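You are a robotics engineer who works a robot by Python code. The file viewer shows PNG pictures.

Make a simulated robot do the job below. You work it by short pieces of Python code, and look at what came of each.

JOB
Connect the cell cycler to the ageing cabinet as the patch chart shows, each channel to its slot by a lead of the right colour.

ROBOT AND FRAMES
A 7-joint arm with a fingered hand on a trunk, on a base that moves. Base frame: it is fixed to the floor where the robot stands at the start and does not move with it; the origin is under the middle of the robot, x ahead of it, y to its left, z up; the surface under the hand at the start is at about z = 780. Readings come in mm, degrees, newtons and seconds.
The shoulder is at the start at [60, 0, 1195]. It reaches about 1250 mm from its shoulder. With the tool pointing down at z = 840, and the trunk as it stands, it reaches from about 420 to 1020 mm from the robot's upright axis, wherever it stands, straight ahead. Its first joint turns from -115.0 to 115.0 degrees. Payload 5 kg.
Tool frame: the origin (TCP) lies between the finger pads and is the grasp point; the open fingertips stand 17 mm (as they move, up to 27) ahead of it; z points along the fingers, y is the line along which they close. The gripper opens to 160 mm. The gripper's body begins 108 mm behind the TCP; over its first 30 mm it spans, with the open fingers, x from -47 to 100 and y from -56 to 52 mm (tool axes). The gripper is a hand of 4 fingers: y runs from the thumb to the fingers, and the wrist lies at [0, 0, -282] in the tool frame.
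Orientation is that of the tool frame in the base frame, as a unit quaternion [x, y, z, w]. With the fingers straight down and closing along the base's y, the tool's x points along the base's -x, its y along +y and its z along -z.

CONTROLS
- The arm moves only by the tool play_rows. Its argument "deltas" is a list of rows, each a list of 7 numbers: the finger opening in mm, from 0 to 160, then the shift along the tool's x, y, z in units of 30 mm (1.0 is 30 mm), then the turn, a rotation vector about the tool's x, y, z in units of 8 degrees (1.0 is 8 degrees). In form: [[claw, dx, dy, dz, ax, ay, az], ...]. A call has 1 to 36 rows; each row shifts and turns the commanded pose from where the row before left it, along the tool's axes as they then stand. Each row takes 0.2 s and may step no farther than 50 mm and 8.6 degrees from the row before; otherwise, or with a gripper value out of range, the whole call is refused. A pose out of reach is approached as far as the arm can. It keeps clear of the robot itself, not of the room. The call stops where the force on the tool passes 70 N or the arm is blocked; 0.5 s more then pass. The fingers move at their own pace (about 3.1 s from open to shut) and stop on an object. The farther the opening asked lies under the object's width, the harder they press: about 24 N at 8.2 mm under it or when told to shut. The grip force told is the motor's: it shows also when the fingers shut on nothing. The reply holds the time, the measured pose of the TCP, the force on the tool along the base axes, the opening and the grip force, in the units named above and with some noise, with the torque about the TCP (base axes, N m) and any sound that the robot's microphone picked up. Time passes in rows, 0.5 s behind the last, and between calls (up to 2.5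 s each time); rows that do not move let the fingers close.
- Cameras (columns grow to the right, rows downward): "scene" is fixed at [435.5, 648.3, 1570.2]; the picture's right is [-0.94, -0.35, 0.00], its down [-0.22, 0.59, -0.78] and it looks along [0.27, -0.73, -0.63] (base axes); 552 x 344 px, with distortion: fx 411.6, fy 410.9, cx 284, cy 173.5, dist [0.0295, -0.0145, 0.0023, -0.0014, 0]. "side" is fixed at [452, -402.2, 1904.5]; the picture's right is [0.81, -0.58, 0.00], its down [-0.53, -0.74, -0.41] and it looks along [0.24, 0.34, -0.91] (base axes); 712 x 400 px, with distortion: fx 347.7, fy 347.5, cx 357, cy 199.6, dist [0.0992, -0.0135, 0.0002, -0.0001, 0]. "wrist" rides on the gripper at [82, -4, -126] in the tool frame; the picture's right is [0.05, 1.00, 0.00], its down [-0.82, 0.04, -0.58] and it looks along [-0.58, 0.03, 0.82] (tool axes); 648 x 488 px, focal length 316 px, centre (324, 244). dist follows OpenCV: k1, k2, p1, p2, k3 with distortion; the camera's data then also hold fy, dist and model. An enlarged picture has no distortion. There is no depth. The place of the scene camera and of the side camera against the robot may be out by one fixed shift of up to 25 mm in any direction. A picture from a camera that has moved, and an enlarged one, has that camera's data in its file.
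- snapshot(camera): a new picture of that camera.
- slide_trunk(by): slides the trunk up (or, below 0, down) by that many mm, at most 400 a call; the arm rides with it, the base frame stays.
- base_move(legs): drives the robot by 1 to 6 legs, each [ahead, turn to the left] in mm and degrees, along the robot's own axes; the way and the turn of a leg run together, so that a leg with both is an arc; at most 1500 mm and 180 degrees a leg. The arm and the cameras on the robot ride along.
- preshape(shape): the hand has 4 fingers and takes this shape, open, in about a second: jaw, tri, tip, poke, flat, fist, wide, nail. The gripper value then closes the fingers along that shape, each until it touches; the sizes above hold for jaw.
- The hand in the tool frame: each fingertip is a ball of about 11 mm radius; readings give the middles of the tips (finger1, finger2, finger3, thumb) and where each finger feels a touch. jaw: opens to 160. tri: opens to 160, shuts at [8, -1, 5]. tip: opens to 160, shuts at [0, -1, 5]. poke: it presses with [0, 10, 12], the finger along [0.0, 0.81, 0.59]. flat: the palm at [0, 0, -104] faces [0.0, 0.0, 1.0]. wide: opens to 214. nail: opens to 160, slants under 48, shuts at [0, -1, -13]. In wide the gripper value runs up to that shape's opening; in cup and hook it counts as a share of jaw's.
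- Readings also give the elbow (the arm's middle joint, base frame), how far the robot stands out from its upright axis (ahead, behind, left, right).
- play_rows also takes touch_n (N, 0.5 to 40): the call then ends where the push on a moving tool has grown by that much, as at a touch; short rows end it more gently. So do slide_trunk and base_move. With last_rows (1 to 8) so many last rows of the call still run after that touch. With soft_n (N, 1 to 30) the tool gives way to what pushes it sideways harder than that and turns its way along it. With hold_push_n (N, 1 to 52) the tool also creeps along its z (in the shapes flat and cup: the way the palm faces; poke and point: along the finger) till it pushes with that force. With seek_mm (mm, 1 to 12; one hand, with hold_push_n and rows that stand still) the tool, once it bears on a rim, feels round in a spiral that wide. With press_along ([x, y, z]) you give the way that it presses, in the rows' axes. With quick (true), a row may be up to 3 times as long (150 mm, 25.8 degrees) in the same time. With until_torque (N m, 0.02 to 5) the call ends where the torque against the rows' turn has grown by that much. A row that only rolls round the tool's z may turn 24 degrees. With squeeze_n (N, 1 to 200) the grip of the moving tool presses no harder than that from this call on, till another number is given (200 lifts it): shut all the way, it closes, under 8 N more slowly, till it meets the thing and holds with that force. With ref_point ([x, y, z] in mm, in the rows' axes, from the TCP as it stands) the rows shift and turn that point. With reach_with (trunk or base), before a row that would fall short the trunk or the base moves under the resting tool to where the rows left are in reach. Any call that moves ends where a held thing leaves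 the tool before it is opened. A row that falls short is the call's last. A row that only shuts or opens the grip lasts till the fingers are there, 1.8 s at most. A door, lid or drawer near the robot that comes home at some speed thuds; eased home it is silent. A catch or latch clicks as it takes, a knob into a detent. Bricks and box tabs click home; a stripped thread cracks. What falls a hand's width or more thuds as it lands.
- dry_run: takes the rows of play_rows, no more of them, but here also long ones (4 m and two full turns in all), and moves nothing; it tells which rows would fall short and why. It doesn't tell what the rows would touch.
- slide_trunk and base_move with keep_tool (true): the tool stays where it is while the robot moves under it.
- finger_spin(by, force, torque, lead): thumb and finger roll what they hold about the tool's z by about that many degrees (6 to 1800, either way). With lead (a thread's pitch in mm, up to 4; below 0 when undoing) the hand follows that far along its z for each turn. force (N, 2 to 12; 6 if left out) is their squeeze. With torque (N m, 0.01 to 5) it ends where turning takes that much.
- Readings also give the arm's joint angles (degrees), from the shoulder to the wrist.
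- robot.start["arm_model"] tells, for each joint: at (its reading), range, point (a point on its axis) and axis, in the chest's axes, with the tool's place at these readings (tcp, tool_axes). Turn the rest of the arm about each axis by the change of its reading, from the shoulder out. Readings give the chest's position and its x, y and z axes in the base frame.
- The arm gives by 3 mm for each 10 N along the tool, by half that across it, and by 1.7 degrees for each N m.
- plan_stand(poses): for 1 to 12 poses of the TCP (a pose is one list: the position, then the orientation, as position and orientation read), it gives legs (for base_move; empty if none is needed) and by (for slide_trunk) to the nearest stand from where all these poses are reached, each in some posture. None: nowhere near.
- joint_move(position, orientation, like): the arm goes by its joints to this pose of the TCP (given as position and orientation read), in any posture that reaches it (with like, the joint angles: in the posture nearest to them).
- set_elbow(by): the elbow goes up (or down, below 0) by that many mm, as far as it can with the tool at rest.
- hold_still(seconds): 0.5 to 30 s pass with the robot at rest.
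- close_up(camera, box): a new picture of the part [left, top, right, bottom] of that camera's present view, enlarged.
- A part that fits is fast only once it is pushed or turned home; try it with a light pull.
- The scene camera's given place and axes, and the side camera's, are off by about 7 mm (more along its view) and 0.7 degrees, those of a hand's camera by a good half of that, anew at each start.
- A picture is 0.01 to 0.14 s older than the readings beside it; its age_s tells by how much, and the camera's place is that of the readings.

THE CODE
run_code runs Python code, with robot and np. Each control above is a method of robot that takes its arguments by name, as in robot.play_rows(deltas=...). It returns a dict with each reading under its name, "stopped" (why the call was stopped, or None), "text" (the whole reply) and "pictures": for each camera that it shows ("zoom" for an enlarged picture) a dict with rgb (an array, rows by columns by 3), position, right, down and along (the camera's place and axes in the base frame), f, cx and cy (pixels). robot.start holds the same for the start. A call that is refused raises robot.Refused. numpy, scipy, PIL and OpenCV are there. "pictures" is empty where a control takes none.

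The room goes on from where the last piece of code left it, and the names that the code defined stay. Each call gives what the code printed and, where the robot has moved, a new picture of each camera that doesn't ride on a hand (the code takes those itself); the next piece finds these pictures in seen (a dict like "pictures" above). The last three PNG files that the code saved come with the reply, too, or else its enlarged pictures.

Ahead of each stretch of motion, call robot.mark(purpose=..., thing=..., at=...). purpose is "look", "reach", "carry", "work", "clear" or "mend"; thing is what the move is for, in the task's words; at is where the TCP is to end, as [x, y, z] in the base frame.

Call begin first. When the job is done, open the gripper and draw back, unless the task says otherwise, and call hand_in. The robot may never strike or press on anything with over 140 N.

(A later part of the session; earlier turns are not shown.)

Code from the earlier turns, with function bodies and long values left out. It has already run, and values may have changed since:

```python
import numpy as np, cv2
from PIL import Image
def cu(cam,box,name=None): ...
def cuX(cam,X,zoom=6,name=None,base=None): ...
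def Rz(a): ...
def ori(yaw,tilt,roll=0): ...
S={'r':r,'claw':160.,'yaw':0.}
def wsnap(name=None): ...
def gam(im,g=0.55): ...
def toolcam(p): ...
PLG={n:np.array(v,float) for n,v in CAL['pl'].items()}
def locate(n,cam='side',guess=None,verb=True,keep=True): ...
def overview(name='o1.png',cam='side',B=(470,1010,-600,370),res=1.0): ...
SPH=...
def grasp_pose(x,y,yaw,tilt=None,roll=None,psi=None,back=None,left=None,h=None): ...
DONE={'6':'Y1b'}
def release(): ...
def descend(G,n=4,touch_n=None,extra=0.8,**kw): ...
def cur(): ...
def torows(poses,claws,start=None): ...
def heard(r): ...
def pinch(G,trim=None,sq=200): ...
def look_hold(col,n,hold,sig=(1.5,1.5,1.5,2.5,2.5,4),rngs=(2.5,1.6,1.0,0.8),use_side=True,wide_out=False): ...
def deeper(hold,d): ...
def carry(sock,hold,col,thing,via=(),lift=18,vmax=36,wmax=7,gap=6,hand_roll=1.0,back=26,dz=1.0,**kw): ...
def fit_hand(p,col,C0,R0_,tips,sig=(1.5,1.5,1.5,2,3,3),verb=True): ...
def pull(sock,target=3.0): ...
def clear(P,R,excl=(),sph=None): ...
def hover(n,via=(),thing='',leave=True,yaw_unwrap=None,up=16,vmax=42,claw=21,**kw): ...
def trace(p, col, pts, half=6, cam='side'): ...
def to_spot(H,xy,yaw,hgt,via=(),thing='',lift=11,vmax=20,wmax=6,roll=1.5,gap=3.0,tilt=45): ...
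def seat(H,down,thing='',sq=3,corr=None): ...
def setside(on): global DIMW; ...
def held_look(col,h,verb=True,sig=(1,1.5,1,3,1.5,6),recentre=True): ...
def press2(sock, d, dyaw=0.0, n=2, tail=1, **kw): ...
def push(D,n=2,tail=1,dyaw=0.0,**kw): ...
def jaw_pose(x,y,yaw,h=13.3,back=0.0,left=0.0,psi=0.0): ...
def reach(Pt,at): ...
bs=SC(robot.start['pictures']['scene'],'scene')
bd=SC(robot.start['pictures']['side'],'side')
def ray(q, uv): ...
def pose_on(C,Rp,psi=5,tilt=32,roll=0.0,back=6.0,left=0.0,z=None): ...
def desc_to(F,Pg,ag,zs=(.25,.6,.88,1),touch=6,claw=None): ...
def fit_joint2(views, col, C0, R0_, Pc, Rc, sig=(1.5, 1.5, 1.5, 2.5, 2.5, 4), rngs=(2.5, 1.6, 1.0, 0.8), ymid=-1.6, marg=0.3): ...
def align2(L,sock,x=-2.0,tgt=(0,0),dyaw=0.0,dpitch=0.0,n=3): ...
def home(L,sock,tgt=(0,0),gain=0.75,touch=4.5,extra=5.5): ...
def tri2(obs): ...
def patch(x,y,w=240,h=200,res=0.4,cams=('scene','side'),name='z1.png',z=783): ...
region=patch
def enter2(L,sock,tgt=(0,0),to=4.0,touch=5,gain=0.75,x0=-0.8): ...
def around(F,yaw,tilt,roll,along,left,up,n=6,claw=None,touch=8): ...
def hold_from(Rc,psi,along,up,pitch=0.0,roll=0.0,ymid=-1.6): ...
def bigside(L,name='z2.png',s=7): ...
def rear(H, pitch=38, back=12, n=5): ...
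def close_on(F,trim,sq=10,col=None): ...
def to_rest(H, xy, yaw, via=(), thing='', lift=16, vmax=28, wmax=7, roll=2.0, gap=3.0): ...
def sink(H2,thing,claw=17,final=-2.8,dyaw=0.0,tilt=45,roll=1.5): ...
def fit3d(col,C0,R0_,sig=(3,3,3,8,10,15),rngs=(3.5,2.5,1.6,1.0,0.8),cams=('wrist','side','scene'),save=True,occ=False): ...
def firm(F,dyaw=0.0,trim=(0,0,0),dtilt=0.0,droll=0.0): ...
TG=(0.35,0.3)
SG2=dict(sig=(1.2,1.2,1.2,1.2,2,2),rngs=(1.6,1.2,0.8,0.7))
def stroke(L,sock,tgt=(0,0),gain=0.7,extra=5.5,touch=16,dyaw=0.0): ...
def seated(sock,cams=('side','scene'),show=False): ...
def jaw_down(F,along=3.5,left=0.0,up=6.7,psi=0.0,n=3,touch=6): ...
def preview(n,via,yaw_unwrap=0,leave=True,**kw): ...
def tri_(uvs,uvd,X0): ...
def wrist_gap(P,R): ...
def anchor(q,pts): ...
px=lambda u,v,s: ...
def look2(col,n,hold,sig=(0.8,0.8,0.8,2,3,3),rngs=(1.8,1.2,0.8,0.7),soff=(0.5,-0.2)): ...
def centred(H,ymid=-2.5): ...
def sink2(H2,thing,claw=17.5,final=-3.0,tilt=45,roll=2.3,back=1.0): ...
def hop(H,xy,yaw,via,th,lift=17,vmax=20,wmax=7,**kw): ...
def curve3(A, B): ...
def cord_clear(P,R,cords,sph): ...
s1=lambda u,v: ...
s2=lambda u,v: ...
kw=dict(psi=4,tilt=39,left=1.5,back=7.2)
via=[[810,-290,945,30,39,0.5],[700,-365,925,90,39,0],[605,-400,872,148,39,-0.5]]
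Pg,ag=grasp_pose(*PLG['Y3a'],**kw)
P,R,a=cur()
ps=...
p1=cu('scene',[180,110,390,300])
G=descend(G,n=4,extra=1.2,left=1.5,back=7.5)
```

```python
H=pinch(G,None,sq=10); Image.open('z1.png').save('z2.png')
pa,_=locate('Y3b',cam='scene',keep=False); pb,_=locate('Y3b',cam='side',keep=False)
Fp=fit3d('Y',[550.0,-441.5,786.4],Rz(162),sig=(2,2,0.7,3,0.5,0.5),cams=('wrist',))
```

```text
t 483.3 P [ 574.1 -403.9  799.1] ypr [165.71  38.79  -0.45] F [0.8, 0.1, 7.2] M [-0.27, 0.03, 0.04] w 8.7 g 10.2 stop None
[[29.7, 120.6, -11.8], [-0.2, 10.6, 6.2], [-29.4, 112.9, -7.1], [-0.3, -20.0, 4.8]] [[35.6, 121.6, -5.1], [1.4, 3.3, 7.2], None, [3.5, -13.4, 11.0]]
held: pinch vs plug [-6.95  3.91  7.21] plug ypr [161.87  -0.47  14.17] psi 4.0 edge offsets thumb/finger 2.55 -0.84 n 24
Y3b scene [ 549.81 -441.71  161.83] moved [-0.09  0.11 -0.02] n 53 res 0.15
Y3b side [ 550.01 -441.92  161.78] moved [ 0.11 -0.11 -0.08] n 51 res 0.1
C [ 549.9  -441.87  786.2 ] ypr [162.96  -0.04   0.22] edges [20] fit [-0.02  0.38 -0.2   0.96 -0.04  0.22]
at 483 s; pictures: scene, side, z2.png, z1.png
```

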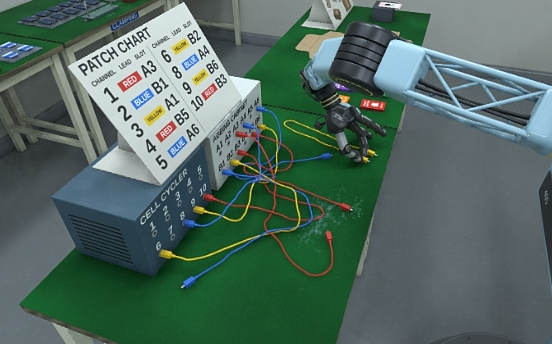

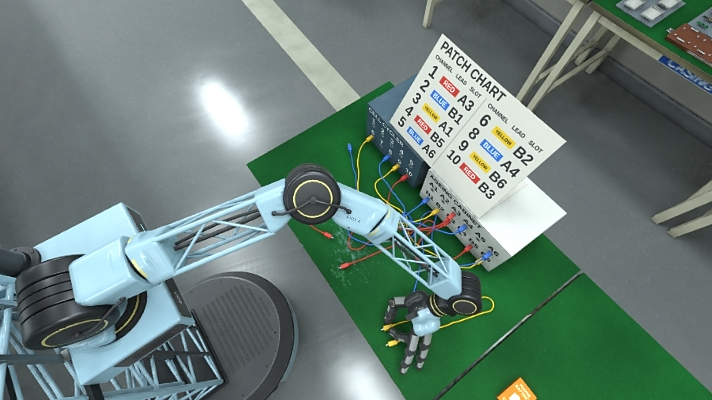

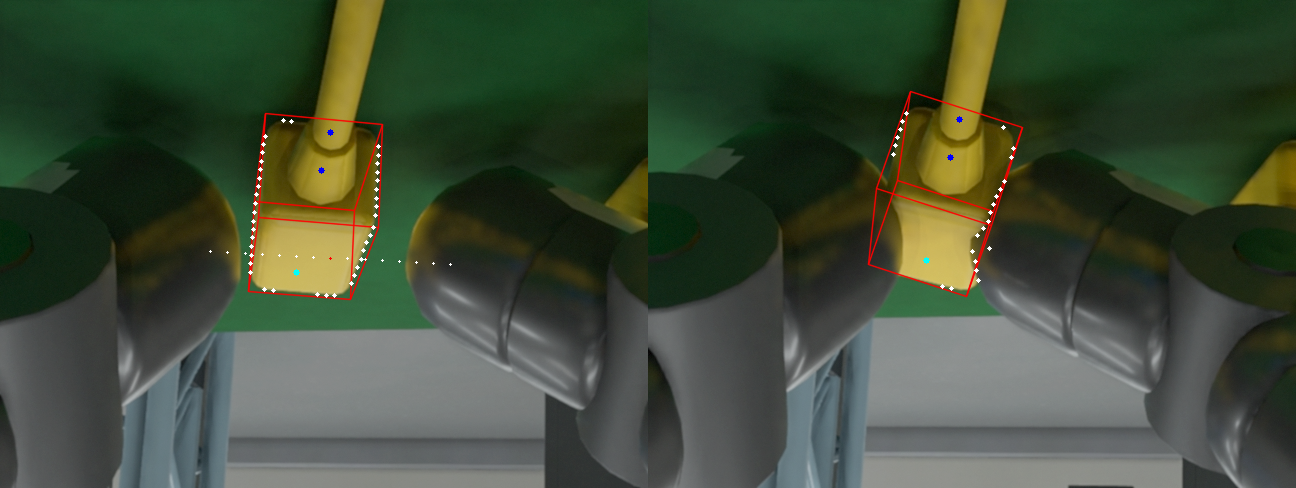

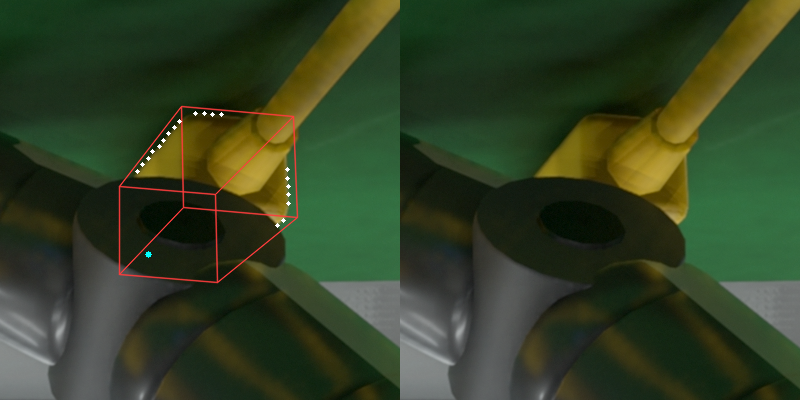

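```python
th='yellow lead, plug for slot A1'
H2,F=hop(H,[550.5,-442.0],172,(),th,back=0.3,final=-3.2)
```

```text
t 485.2 P [ 556.3 -445.8  812.6] ypr [176.08  38.72   1.98] F [-0.1, -0.5, -0.6] M [0.0, -0.01, 0.01] w 8.6 g 4.5 stop None
6 [ 554.9  -444.34  813.64] [[29.4, 102.1, 0.4], [0.3, 13.3, 6.7], [-30.3, 101.7, 0.4], [-0.9, -19.3, 4.2]] [None, [1.2, 3.6, 7.3], None, [1.2, -9.4, 7.0]]
held: pinch vs plug [-6.79  1.81  7.67] plug ypr [170.69  -0.75   7.79] psi 5.4 edge offsets thumb/finger 1.98 0.64 n 13
pinch point [ 551.72 -442.6   801.11] error [ 1.22 -0.6 ]
error [-1.33  1.46] height over rest 0.814826564635041
t 485.9 P [ 554.  -443.3  813. ] ypr [176.08  38.72   1.98] F [0.4, 0.3, -1.1] M [0.01, -0.01, -0.02] w 8.7 g 4.1 stop None
error [ 0.97 -1.04] height over rest 1.2148265646350183
t 487.1 P [ 555.7 -441.3  806.5] ypr [176.09  44.72   2.85] F [-1.2, 0.1, 1.0] M [-0.11, 0.0, -0.04] w 15.5 g 0.0 stop None
[[29.8, 103.9, 1.0], [0.0, 17.7, 6.9], [-30.3, 101.7, 0.4], [-0.9, -23.0, 5.0]] [[36.6, 101.4, 8.1], None, None, None]
C [ 543.95 -439.73  799.04] ypr [172.19  -0.53   0.43] edges [35] fit [ 0.86 -0.99 -0.4   0.1  -0.53  0.43]
pinch vs plug [-8.2   0.17  3.23] psi 4.0
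at 487 s; pictures: scene, side, z2.png, z1.png
```

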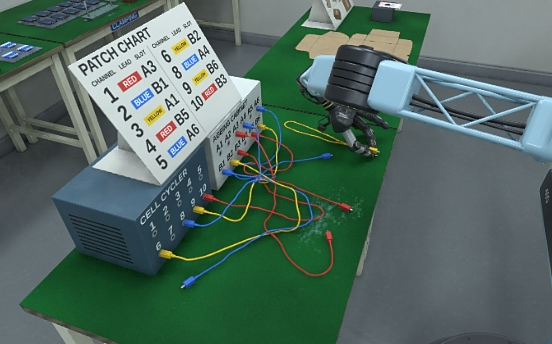

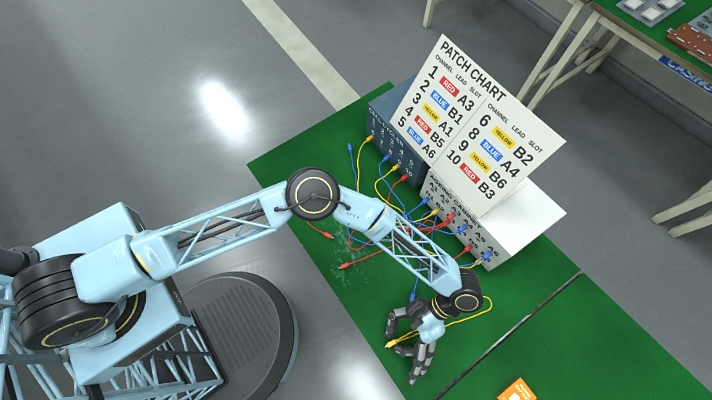

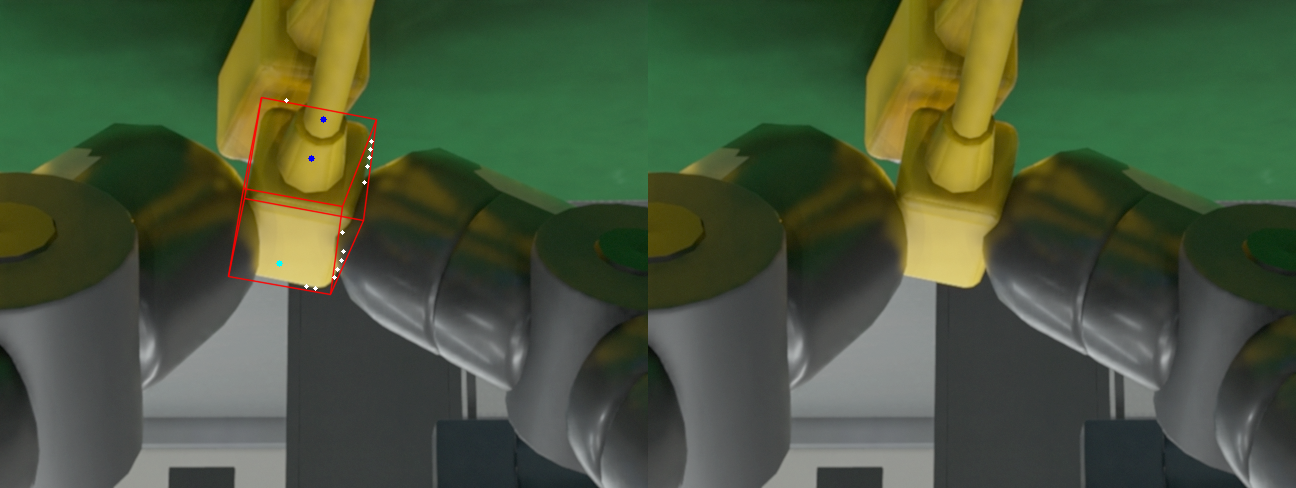

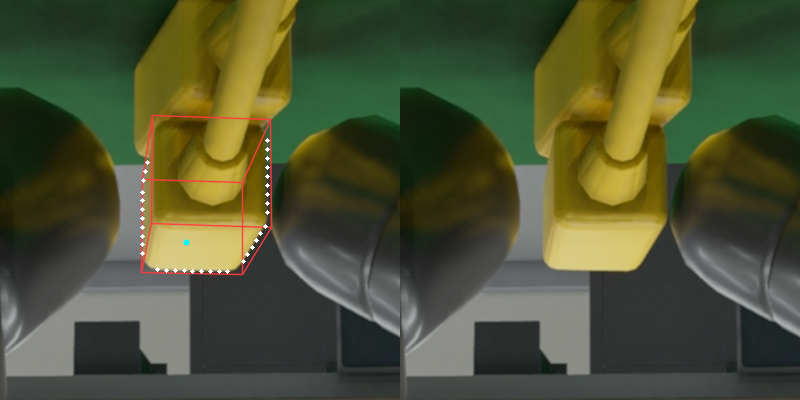

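```python
hold=firm(F,3.5,(0.6,0.8,-0.2),droll=0.8)
```

```text
t 488.6 P [ 554.9 -443.2  805.9] ypr [179.37  44.8    2.99] F [0.9, 0.3, -0.5] M [0.0, 0.0, 0.03] w 9.4 g 24.6 stop None
[[30.7, 109.0, -3.8], [0.0, 12.0, 6.6], [-29.9, 108.9, -3.1], [0.0, -17.9, 2.7]] [None, [-0.1, 5.7, 5.4], None, [0.4, -8.2, 4.2]]
at 489 s; pictures: scene, side, z2.png
```

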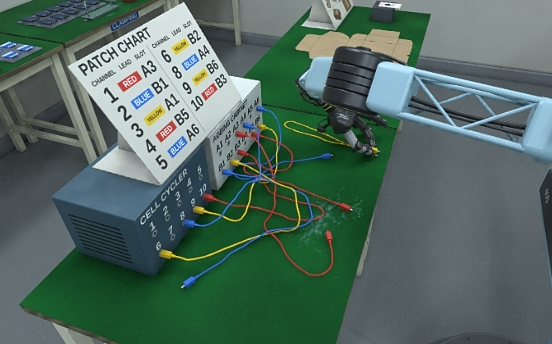

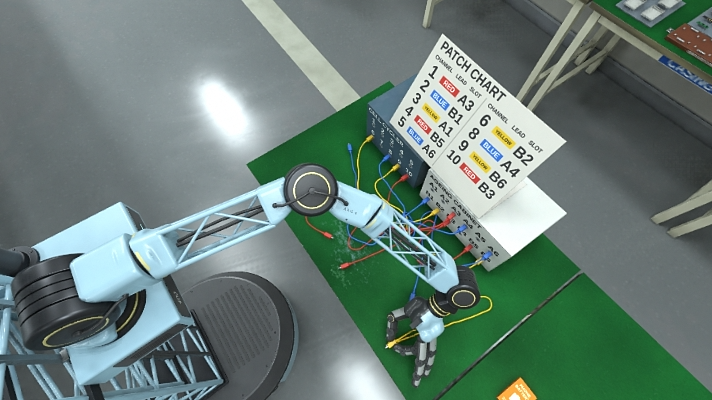

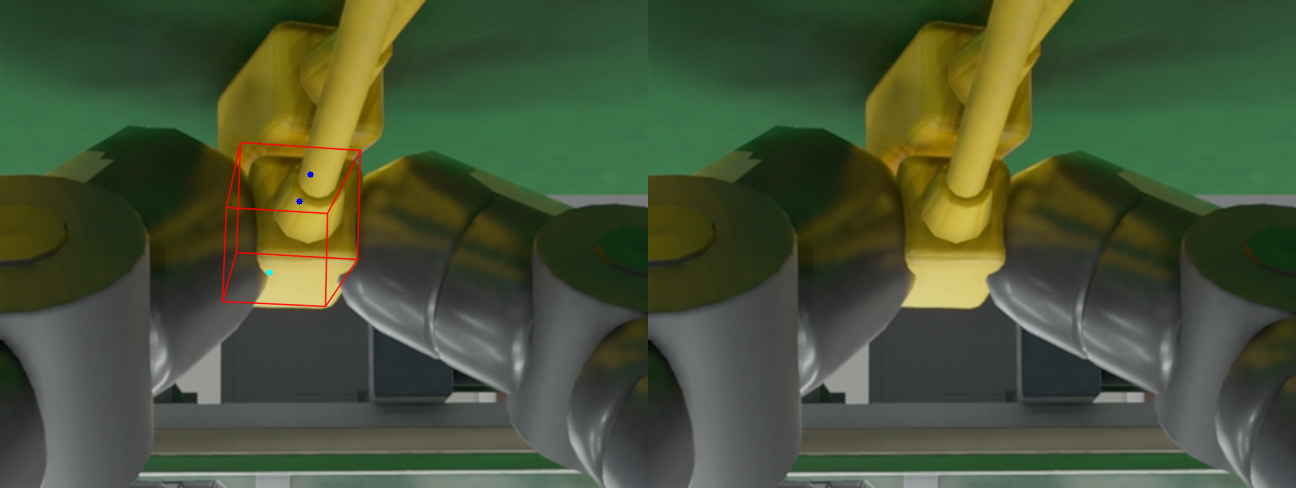

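```python
wp=wsnap(); Pc,Rc=toolcam(wp)
hold1=hold_from(Rc,5.5,-6.5,2.4,-0.5,2.2,ymid=-2.4)
via=[[625,-440,885,148,45,2.5],[735,-375,955,92,45,2],[812,-245,950,34,45,1.5],[858,-165,915,9,45,1.1]]
L=carry('A1',hold1,'Y','yellow lead, plug to slot A1',via,lift=24,gap=7,back=14,dz=0.3,sig=(2,2,2,3,3,4))
if L: bigside(L)
```

```text
rows 29 target [ 889.3  -151.93  897.31] [ 5.84 44.11  1.  ]
t 494.9 P [ 890.2 -153.   897.7] ypr [ 6.09 44.4   0.98] F [0.2, 0.8, 0.1] M [0.02, -0.02, 0.02] w 9.5 g 23.7 stop None
[[30.6, 95.1, 4.8], [0.0, 12.0, 6.6], [-29.3, 97.8, 3.5], [0.4, -17.5, 3.5]] [None, [0.4, 4.6, 4.8], None, [0.5, -8.3, 4.1]]
sockets ['5'] ['A1', 'A2'] edges [10, 17] fit [-2.3   0.3   0.69 -2.27  0.13 -0.35]
plug ypr [-1.74 -0.09 -0.29] hand [ 6.01 44.33  0.96] pinch vs plug [-4.24 -0.08  1.7 ] TIP-SOCKET [-7.97 -0.07  1.56] sd 0.48 0.25
at 495 s; pictures: scene, side, z1.png, z2.png
```

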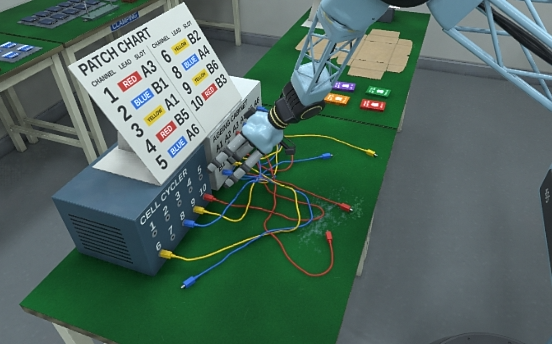

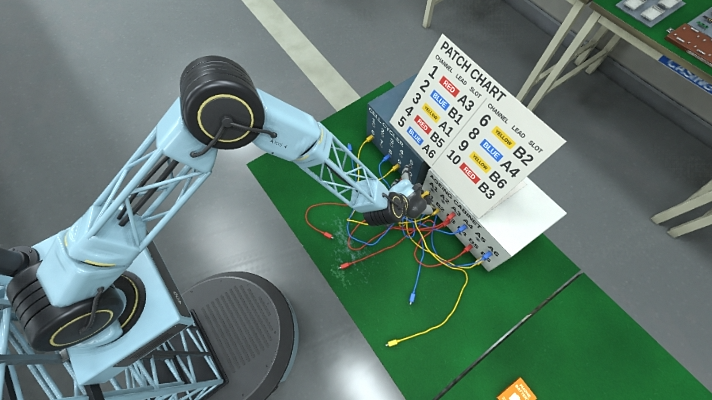

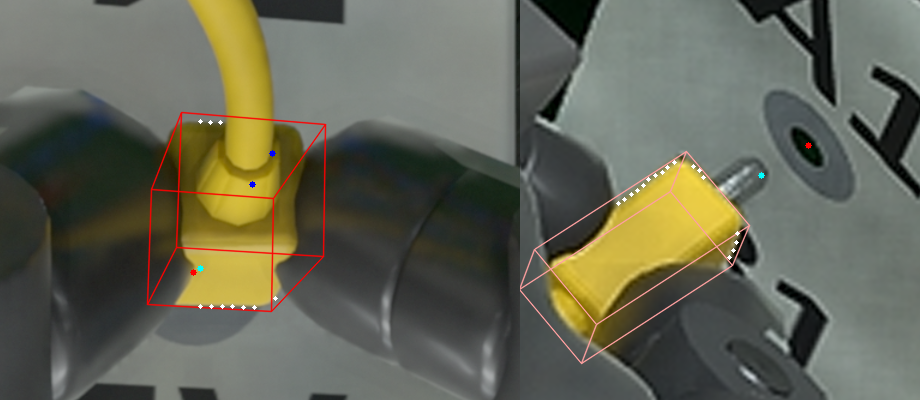

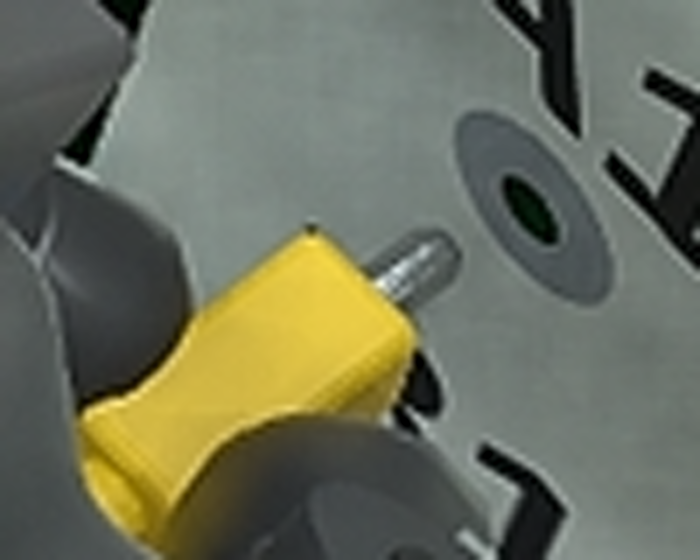

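```python
import inspect
P,R,a=cur()
robot.mark(purpose='work',thing='yellow lead plug into slot A1',at=[float(P[0]+18),float(P[1]),float(P[2]-1.3)])
r=align2(L,'A1',x=-3,tgt=TG,dyaw=2.7,n=2)
L=look_hold('Y','A1',L['hold'],**SG2); bigside(L)
```

```text
t 495.9 P [ 895.4 -153.5  897.1] ypr [ 8.63 44.24  0.83] F [0.4, 0.2, -0.3] M [0.0, 0.0, 0.01] w 9.5 g 24.2 stop None
sockets ['5'] ['5', 'A1', 'A2'] edges [10, 17] fit [-0.38 -0.11 -0.03 -0.49 -0.04 -0.32]
plug ypr [ 0.42 -0.18 -0.75] hand [ 8.65 44.36  0.82] pinch vs plug [-3.86 -0.01  1.74] TIP-SOCKET [-3.52  0.27  1.1 ] sd 0.35 0.22
at 496 s; pictures: scene, side, z1.png, z2.png
```

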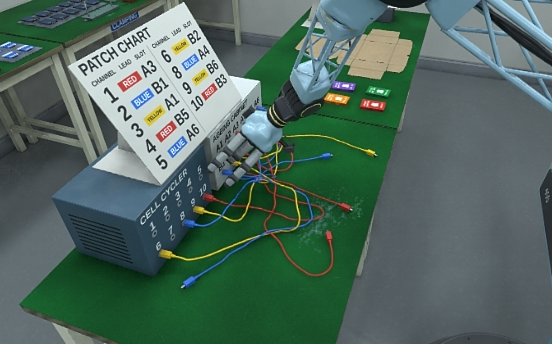

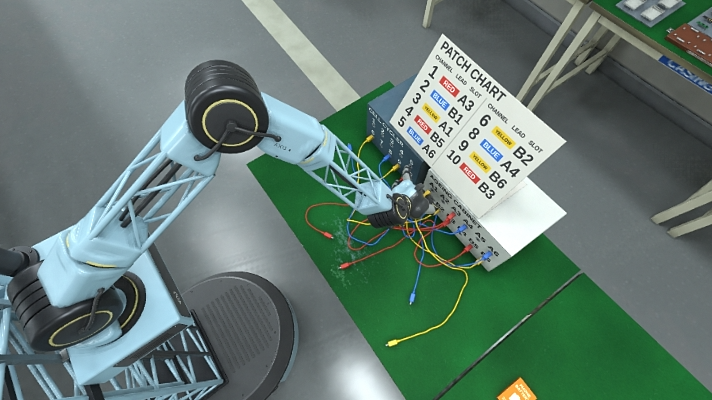

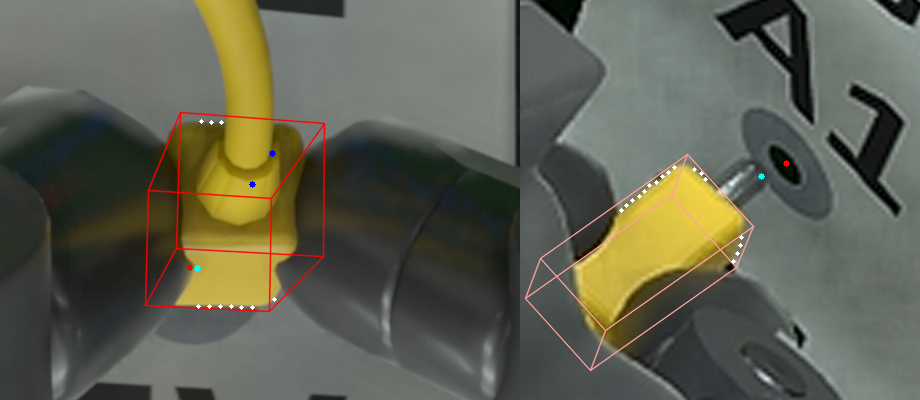

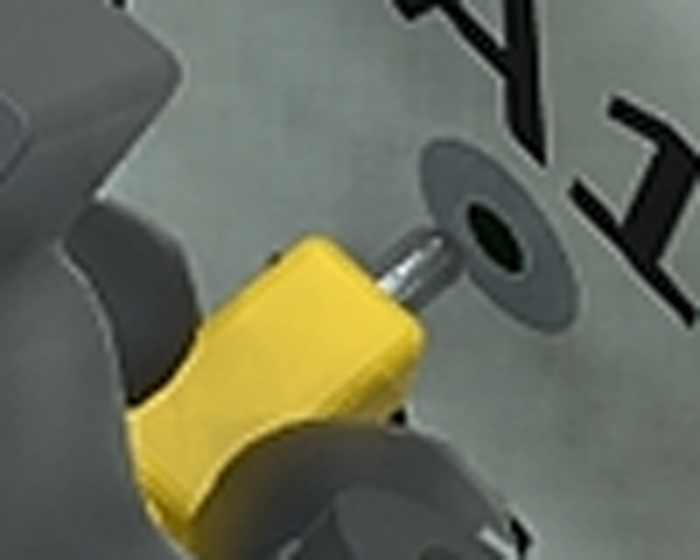

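```python
r=stroke(L,'A1',tgt=TG)
if heard(r):
    f=pull('A1',4.0); print('pull',f)
L=look_hold('Y','A1',L['hold'],**SG2)
```

```text
t 498.9 P [ 908.1 -152.9  897. ] ypr [ 8.48 44.13  0.77] F [-10.7, -1.5, 1.8] M [0.0, 0.06, -0.04] w 10.1 g 23.8 stop None
['heard: snap'] [None, [0.6, 5.1, 4.8], None, [0.0, -8.1, 4.0]]
t 499.9 P [ 907.9 -153.6  895.8] ypr [ 8.44 44.23  0.66] F [2.7, -2.1, 0.1] M [0.0, 0.0, -0.02] w 10.0 g 24.4 stop None
[] [2.68, -2.05, 0.05] [None, [-0.2, 4.9, 5.0], None, [-0.5, -7.4, 4.1]]
pull 2.68
sockets ['5'] ['A2'] edges [11, 17] fit [ 0.14 -0.23  0.05 -1.   -0.3  -0.34]
plug ypr [-0.69 -0.56 -1.04] hand [ 8.54 44.44  0.85] pinch vs plug [-3.99  0.15  1.71] TIP-SOCKET [ 9.39 -0.52  0.02] sd 0.34 0.22
at 500 s; pictures: scene, side, z1.png
```

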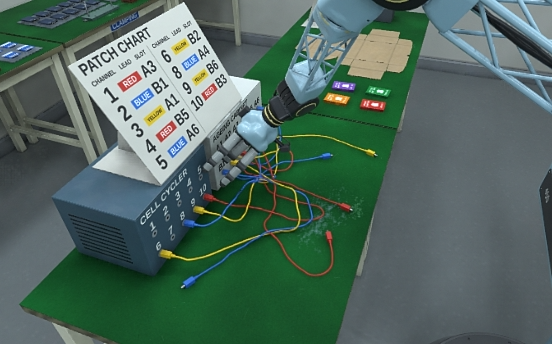

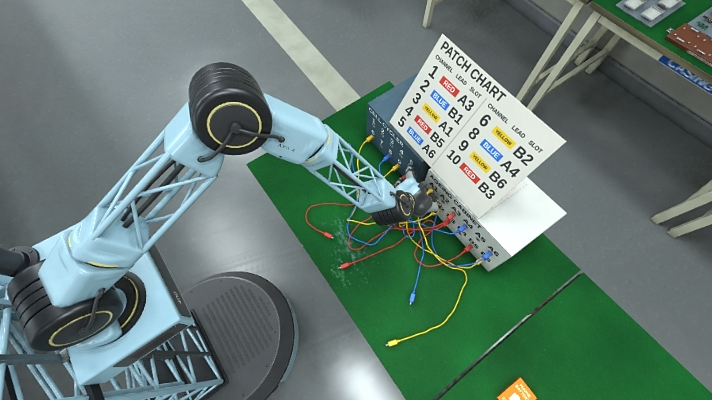

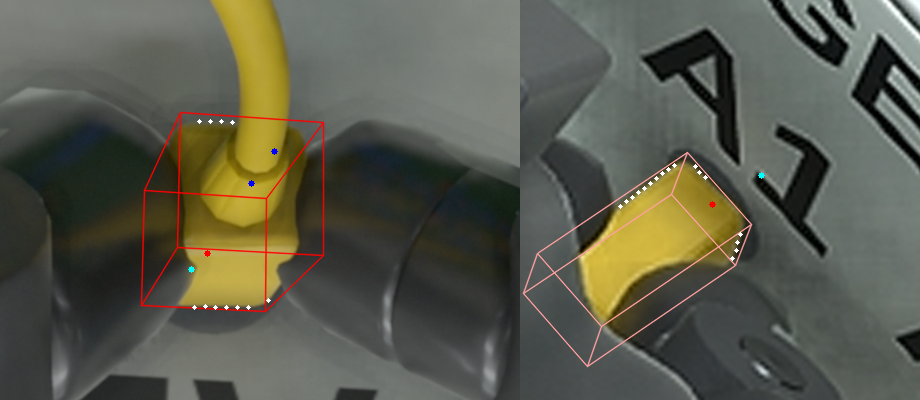

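```python
release(); DONE['A1']='Y3a'; PLG.pop('Y3a')
ims=[]
for n in ['Bl3b','Y3b','R3a','R1b']:
    g,im=locate(n); ims.append(im)
g,im=locate('Bl1a',cam='scene'); 
Image.fromarray(np.hstack(ims)).save('z1.png')
overview('z2.png'); overview('z3.png',cam='scene');
```

```text
t 501.4 P [ 905.3 -151.5  895.6] ypr [ 8.78 44.25  0.89] F [-0.8, 0.3, 0.0] M [0.01, -0.01, 0.01] w 20.7 g 0.1 stop None
Bl3b side [ 679.51 -376.75 -145.64] moved [-0.07 -0.09 -0.31] n 53 res 0.1
Y3b side [ 549.88 -441.83  161.64] moved [-0.02 -0.02 -0.21] n 54 res 0.1
R3a side [ 564.56 -170.27  165.99] moved [ 0.05 -0.06 -0.17] n 54 res 0.09
R1b side [577.85 -51.25 -64.24] moved [-0.04 -0.12 -0.  ] n 55 res 0.11
Bl1a scene [840.15 192.72  64.67] moved [-0.07 -0.21  0.29] n 59 res 0.18
at 501 s; pictures: scene, side, z1.png, z2.png, z3.png
```

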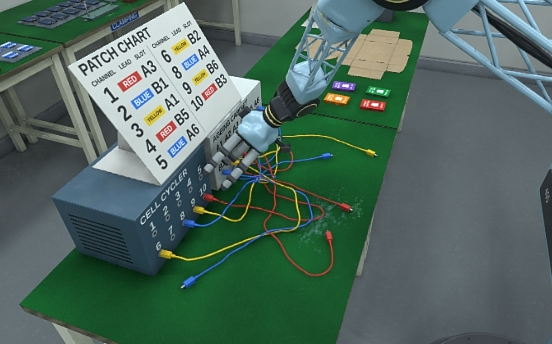

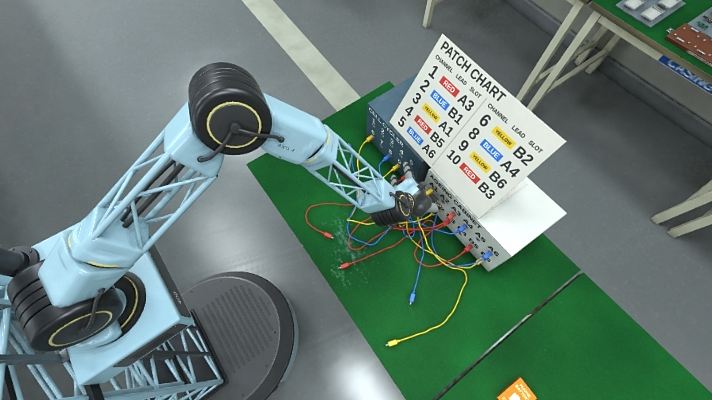

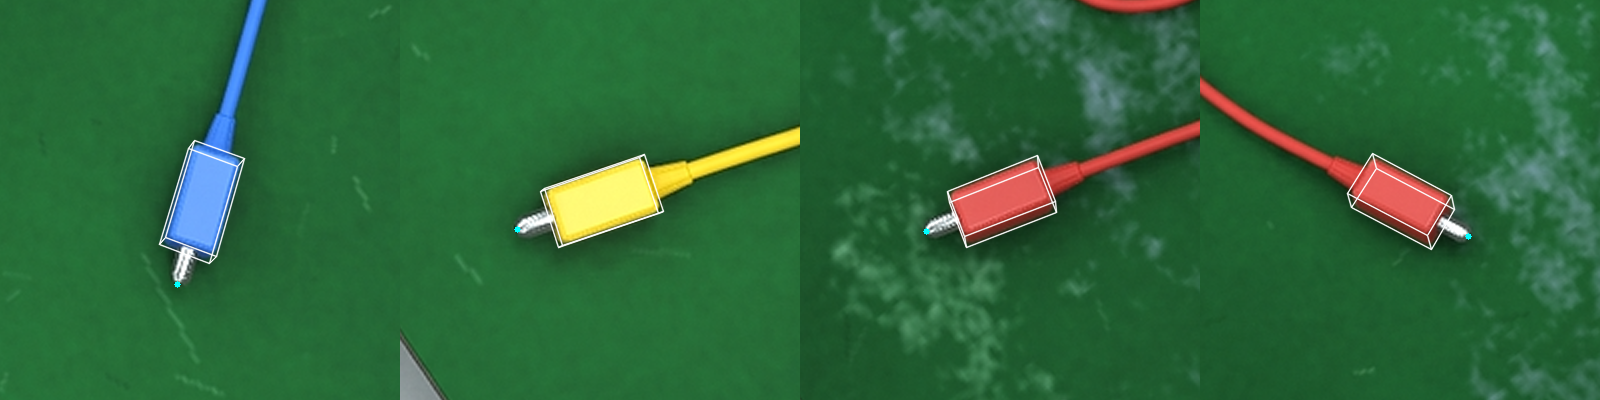

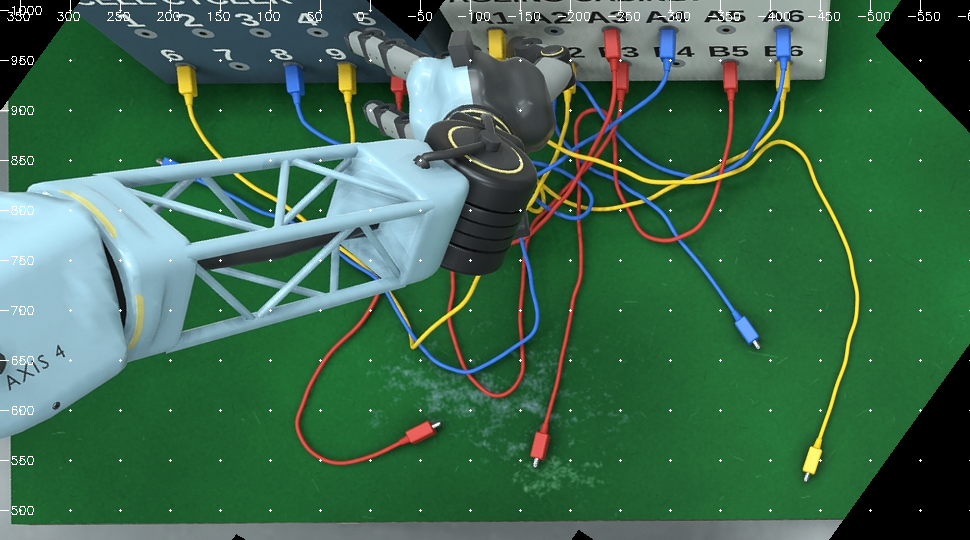

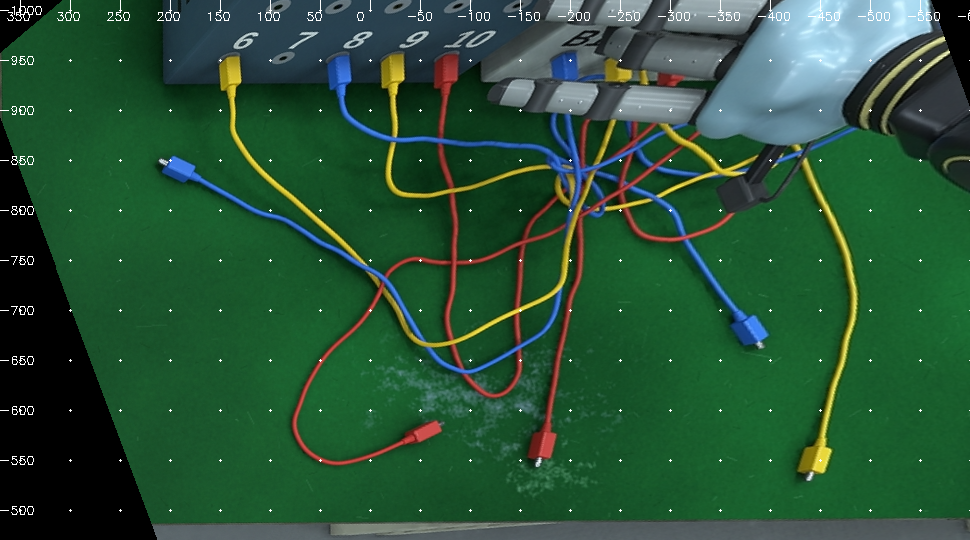

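```python
print(SPH.round(0)); print(S['r']['fingertips'])
kw=dict(psi=4,tilt=39,left=1.5,back=7.2)
Pg,ag=grasp_pose(*PLG['Bl3b'],**kw); print(Pg,ag)
X=Pg+SPH[:,:3]@ori(*ag).T
for x,s in zip(X,SPH):
    if x[2]-s[3]<805: print(x.round(0),s[3],'bottom',round(x[2]-s[3]-781,1))
region(760,-400,w=300,h=300,res=0.4,name='z1.png') if False else patch(760,-380,w=320,h=340,res=0.45)
```

```text
[[   0.  -23.    4.   13.]
 [   0.  -41.  -22.   17.]
 [   0.  -68.  -58.   20.]
 [   0.   21.    6.   11.]
 [   0.   38.  -16.   15.]
 [   0.   62.  -50.   17.]
 [  30.  124.  -14.   11.]
 [ -30.  124.  -14.   11.]
 [  37.  136.  -11.    2.]
 [ -37.  136.  -11.    2.]
 [  30.  110.  -36.   15.]
 [ -30.  110.  -36.   15.]
 [  30.   88.  -66.   17.]
 [ -30.   88.  -66.   17.]
 [  85.   -4. -122.   20.]]
[[30.4, 118.5, -8.6], [-0.2, 20.1, 5.8], [-29.9, 112.0, -5.2], [0.3, -22.4, 3.9]]
[ 689.54 -372.95  799.71] [-141.64   39.     -0.7 ]
[ 673. -356.  797.] 13.0 bottom 2.9
[ 675. -332.  817.] 17.0 bottom 19.3
[ 700. -392.  795.] 11.0 bottom 2.8
[ 721. -397.  812.] 15.0 bottom 15.7
[ 792. -450.  790.] 11.0 bottom -1.8
[ 802. -457.  783.] 2.0 bottom 0.4
[ 794. -431.  807.] 15.0 bottom 11.5
Traceback (most recent call last):
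  File "code290", line 7, in <module>
    region(760,-400,w=300,h=300,res=0.4,name='z1.png') if False else patch(760,-380,w=320,h=340,res=0.45)
                                                                     ~~~~~^^^^^^^^^^^^^^^^^^^^^^^^^^^^^^^
TypeError: patch() got an unexpected keyword argument 'w'
at 501 s; pictures: none, as the robot has not moved
```

```python
region(770,-370,w=320,h=300,res=0.42)
p=cuX('side',[860,-260,800],6,base=bd); Image.fromarray(cv2.resize(p['rgb'],None,fx=2,fy=2,interpolation=cv2.INTER_CUBIC)).save('z2.png')
```

```text
at 501 s; pictures: z1.png, z2.png
```

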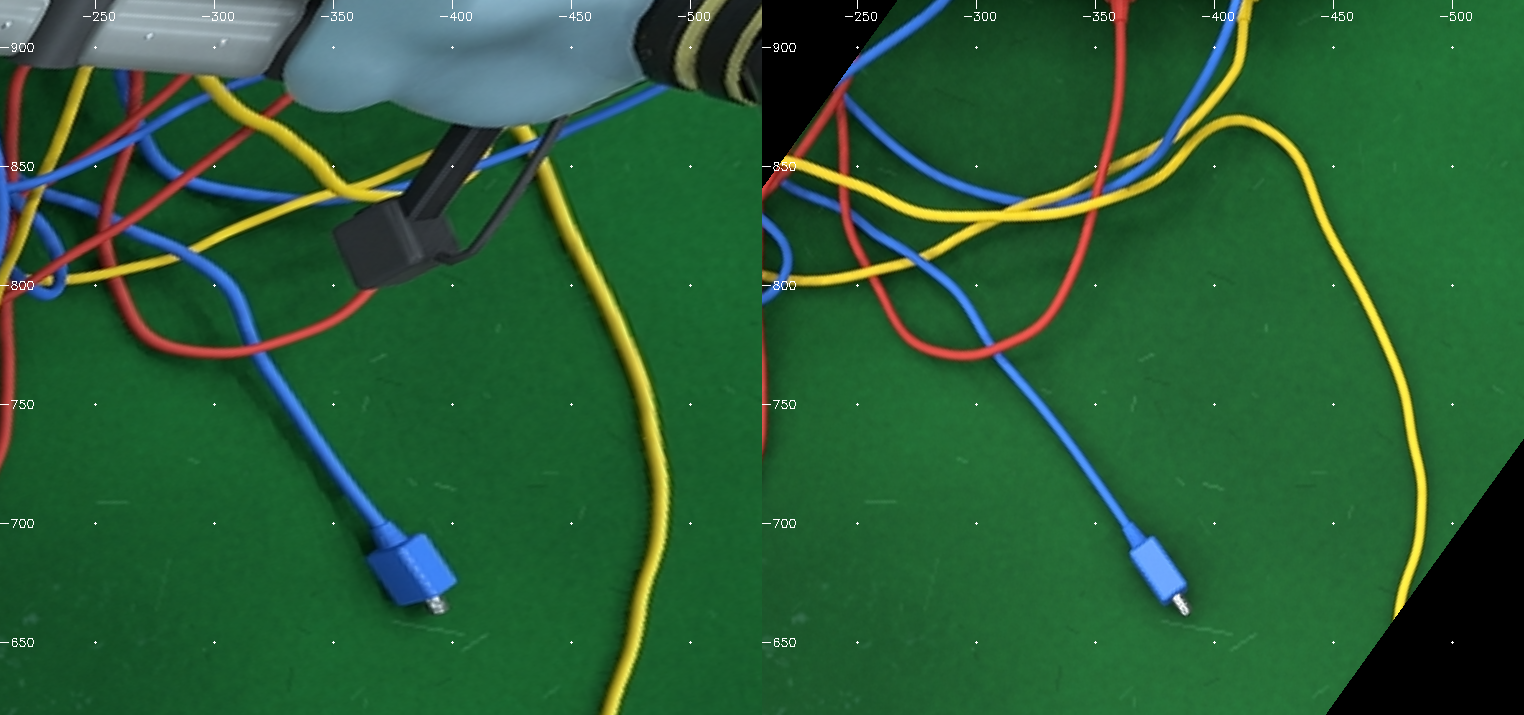

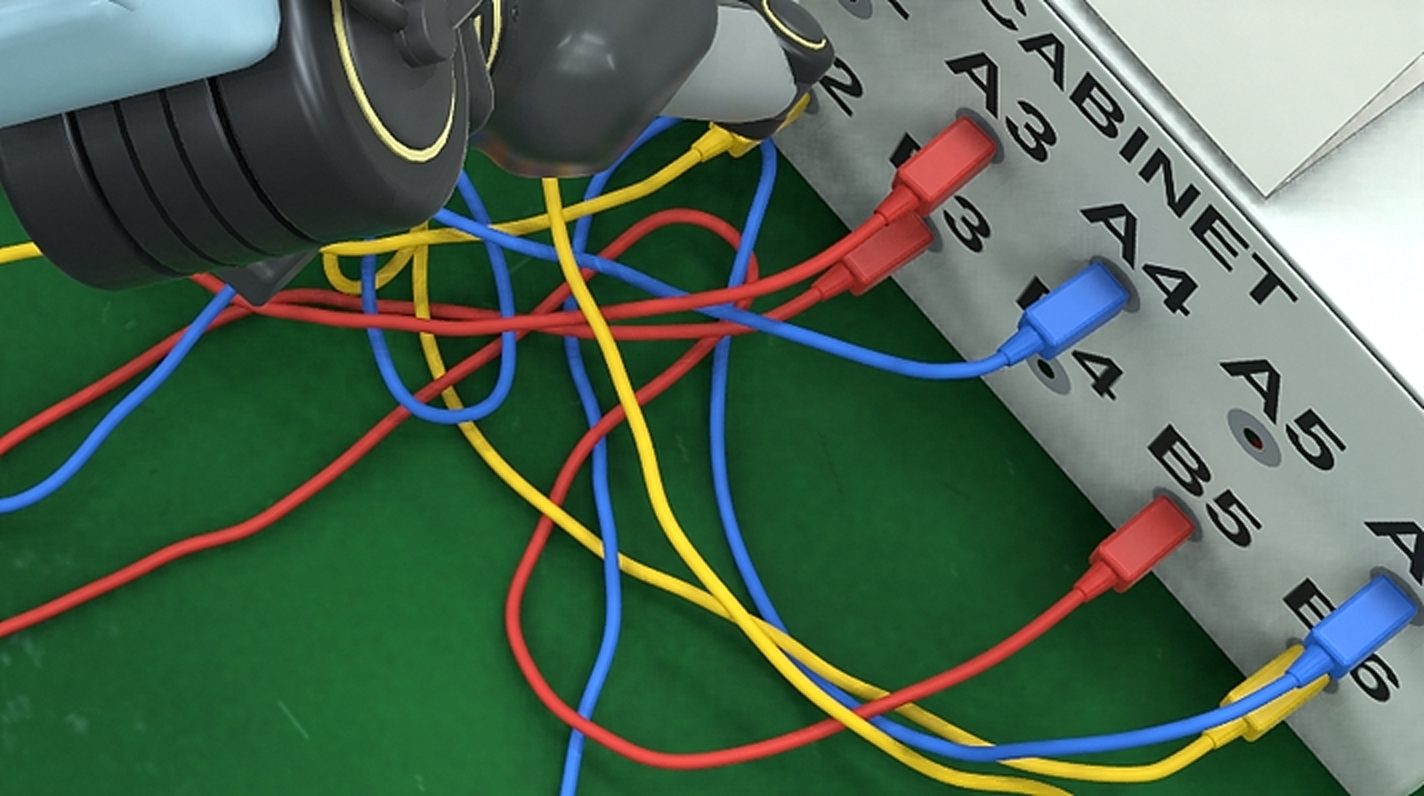

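```python
kw=dict(psi=5,tilt=39,left=1.5,back=7.2)
via=[[815,-170,962,-8,43,0],[730,-275,950,-80,40,0],[695,-345,895,-128,39,-0.5]]
print(preview('Bl3b',via,**kw))
G=hover('Bl3b',via,'blue lead, free plug (other end in A6)',claw=19.5,**kw)
```

```text
((48.5, 'A3', 8), 23)
rows 23 least clearance (48.5, 'A3', 8) at grasp [(78.5, 'B3', 14), (82.3, 'B6', 12), (87.3, 'B3', 14)]
t 506.5 P [ 692.5 -371.6  816.4] ypr [-140.59   39.53   -0.64] F [0.8, -0.8, 0.1] M [-0.03, 0.0, 0.05] w 20.4 g 0.0 stop None
pinch vs plug centre (along, left, up) [-8.43  3.52 25.67] ball height 32.0 psi 4.4 tilt, roll [39.49 -0.61] n 42 C [ 678.87 -375.1   786.93]
at 507 s; pictures: scene, side, z1.png
```

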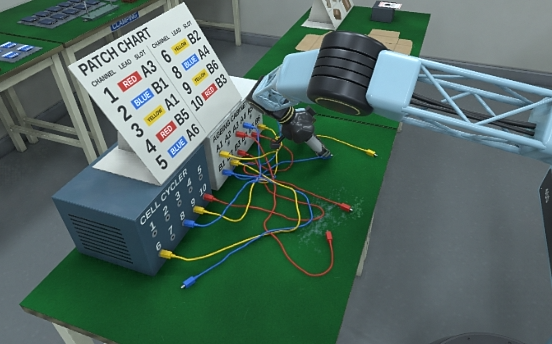

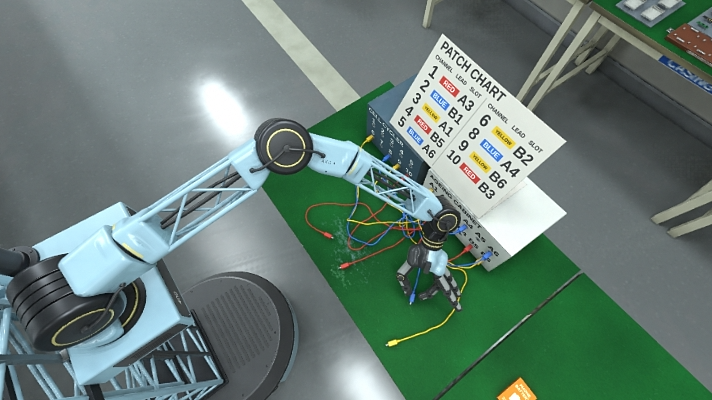

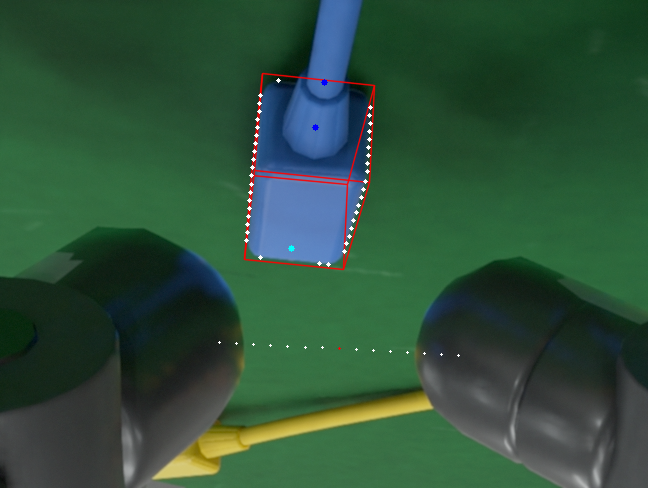

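```python
G=descend(G,n=4,extra=1.2,left=1.5,back=7.5)
p=cuX('scene',[860,-200,810],6,base=bs); Image.fromarray(cv2.resize(gam(p['rgb'],.8),None,fx=2.5,fy=2.5,interpolation=cv2.INTER_CUBIC)).save('z2.png')
```

```text
t 507.7 P [ 689.1 -371.   798.7] ypr [-140.26   39.04   -0.59] F [-0.5, 0.3, 2.6] M [0.03, 0.07, 0.05] w 20.3 g 0.0 stop None
shift [ -1.99   1.08 -18.48] touch [None, None, None, [7.7, -24.8, 18.5]]
pinch vs plug centre (along, left, up) [-6.35  0.16  8.2 ] ball height 14.6 psi 4.7 tilt, roll [39.   -0.42] n 40 C [ 679.92 -375.61  785.07]
at 508 s; pictures: scene, side, z1.png, z2.png
```

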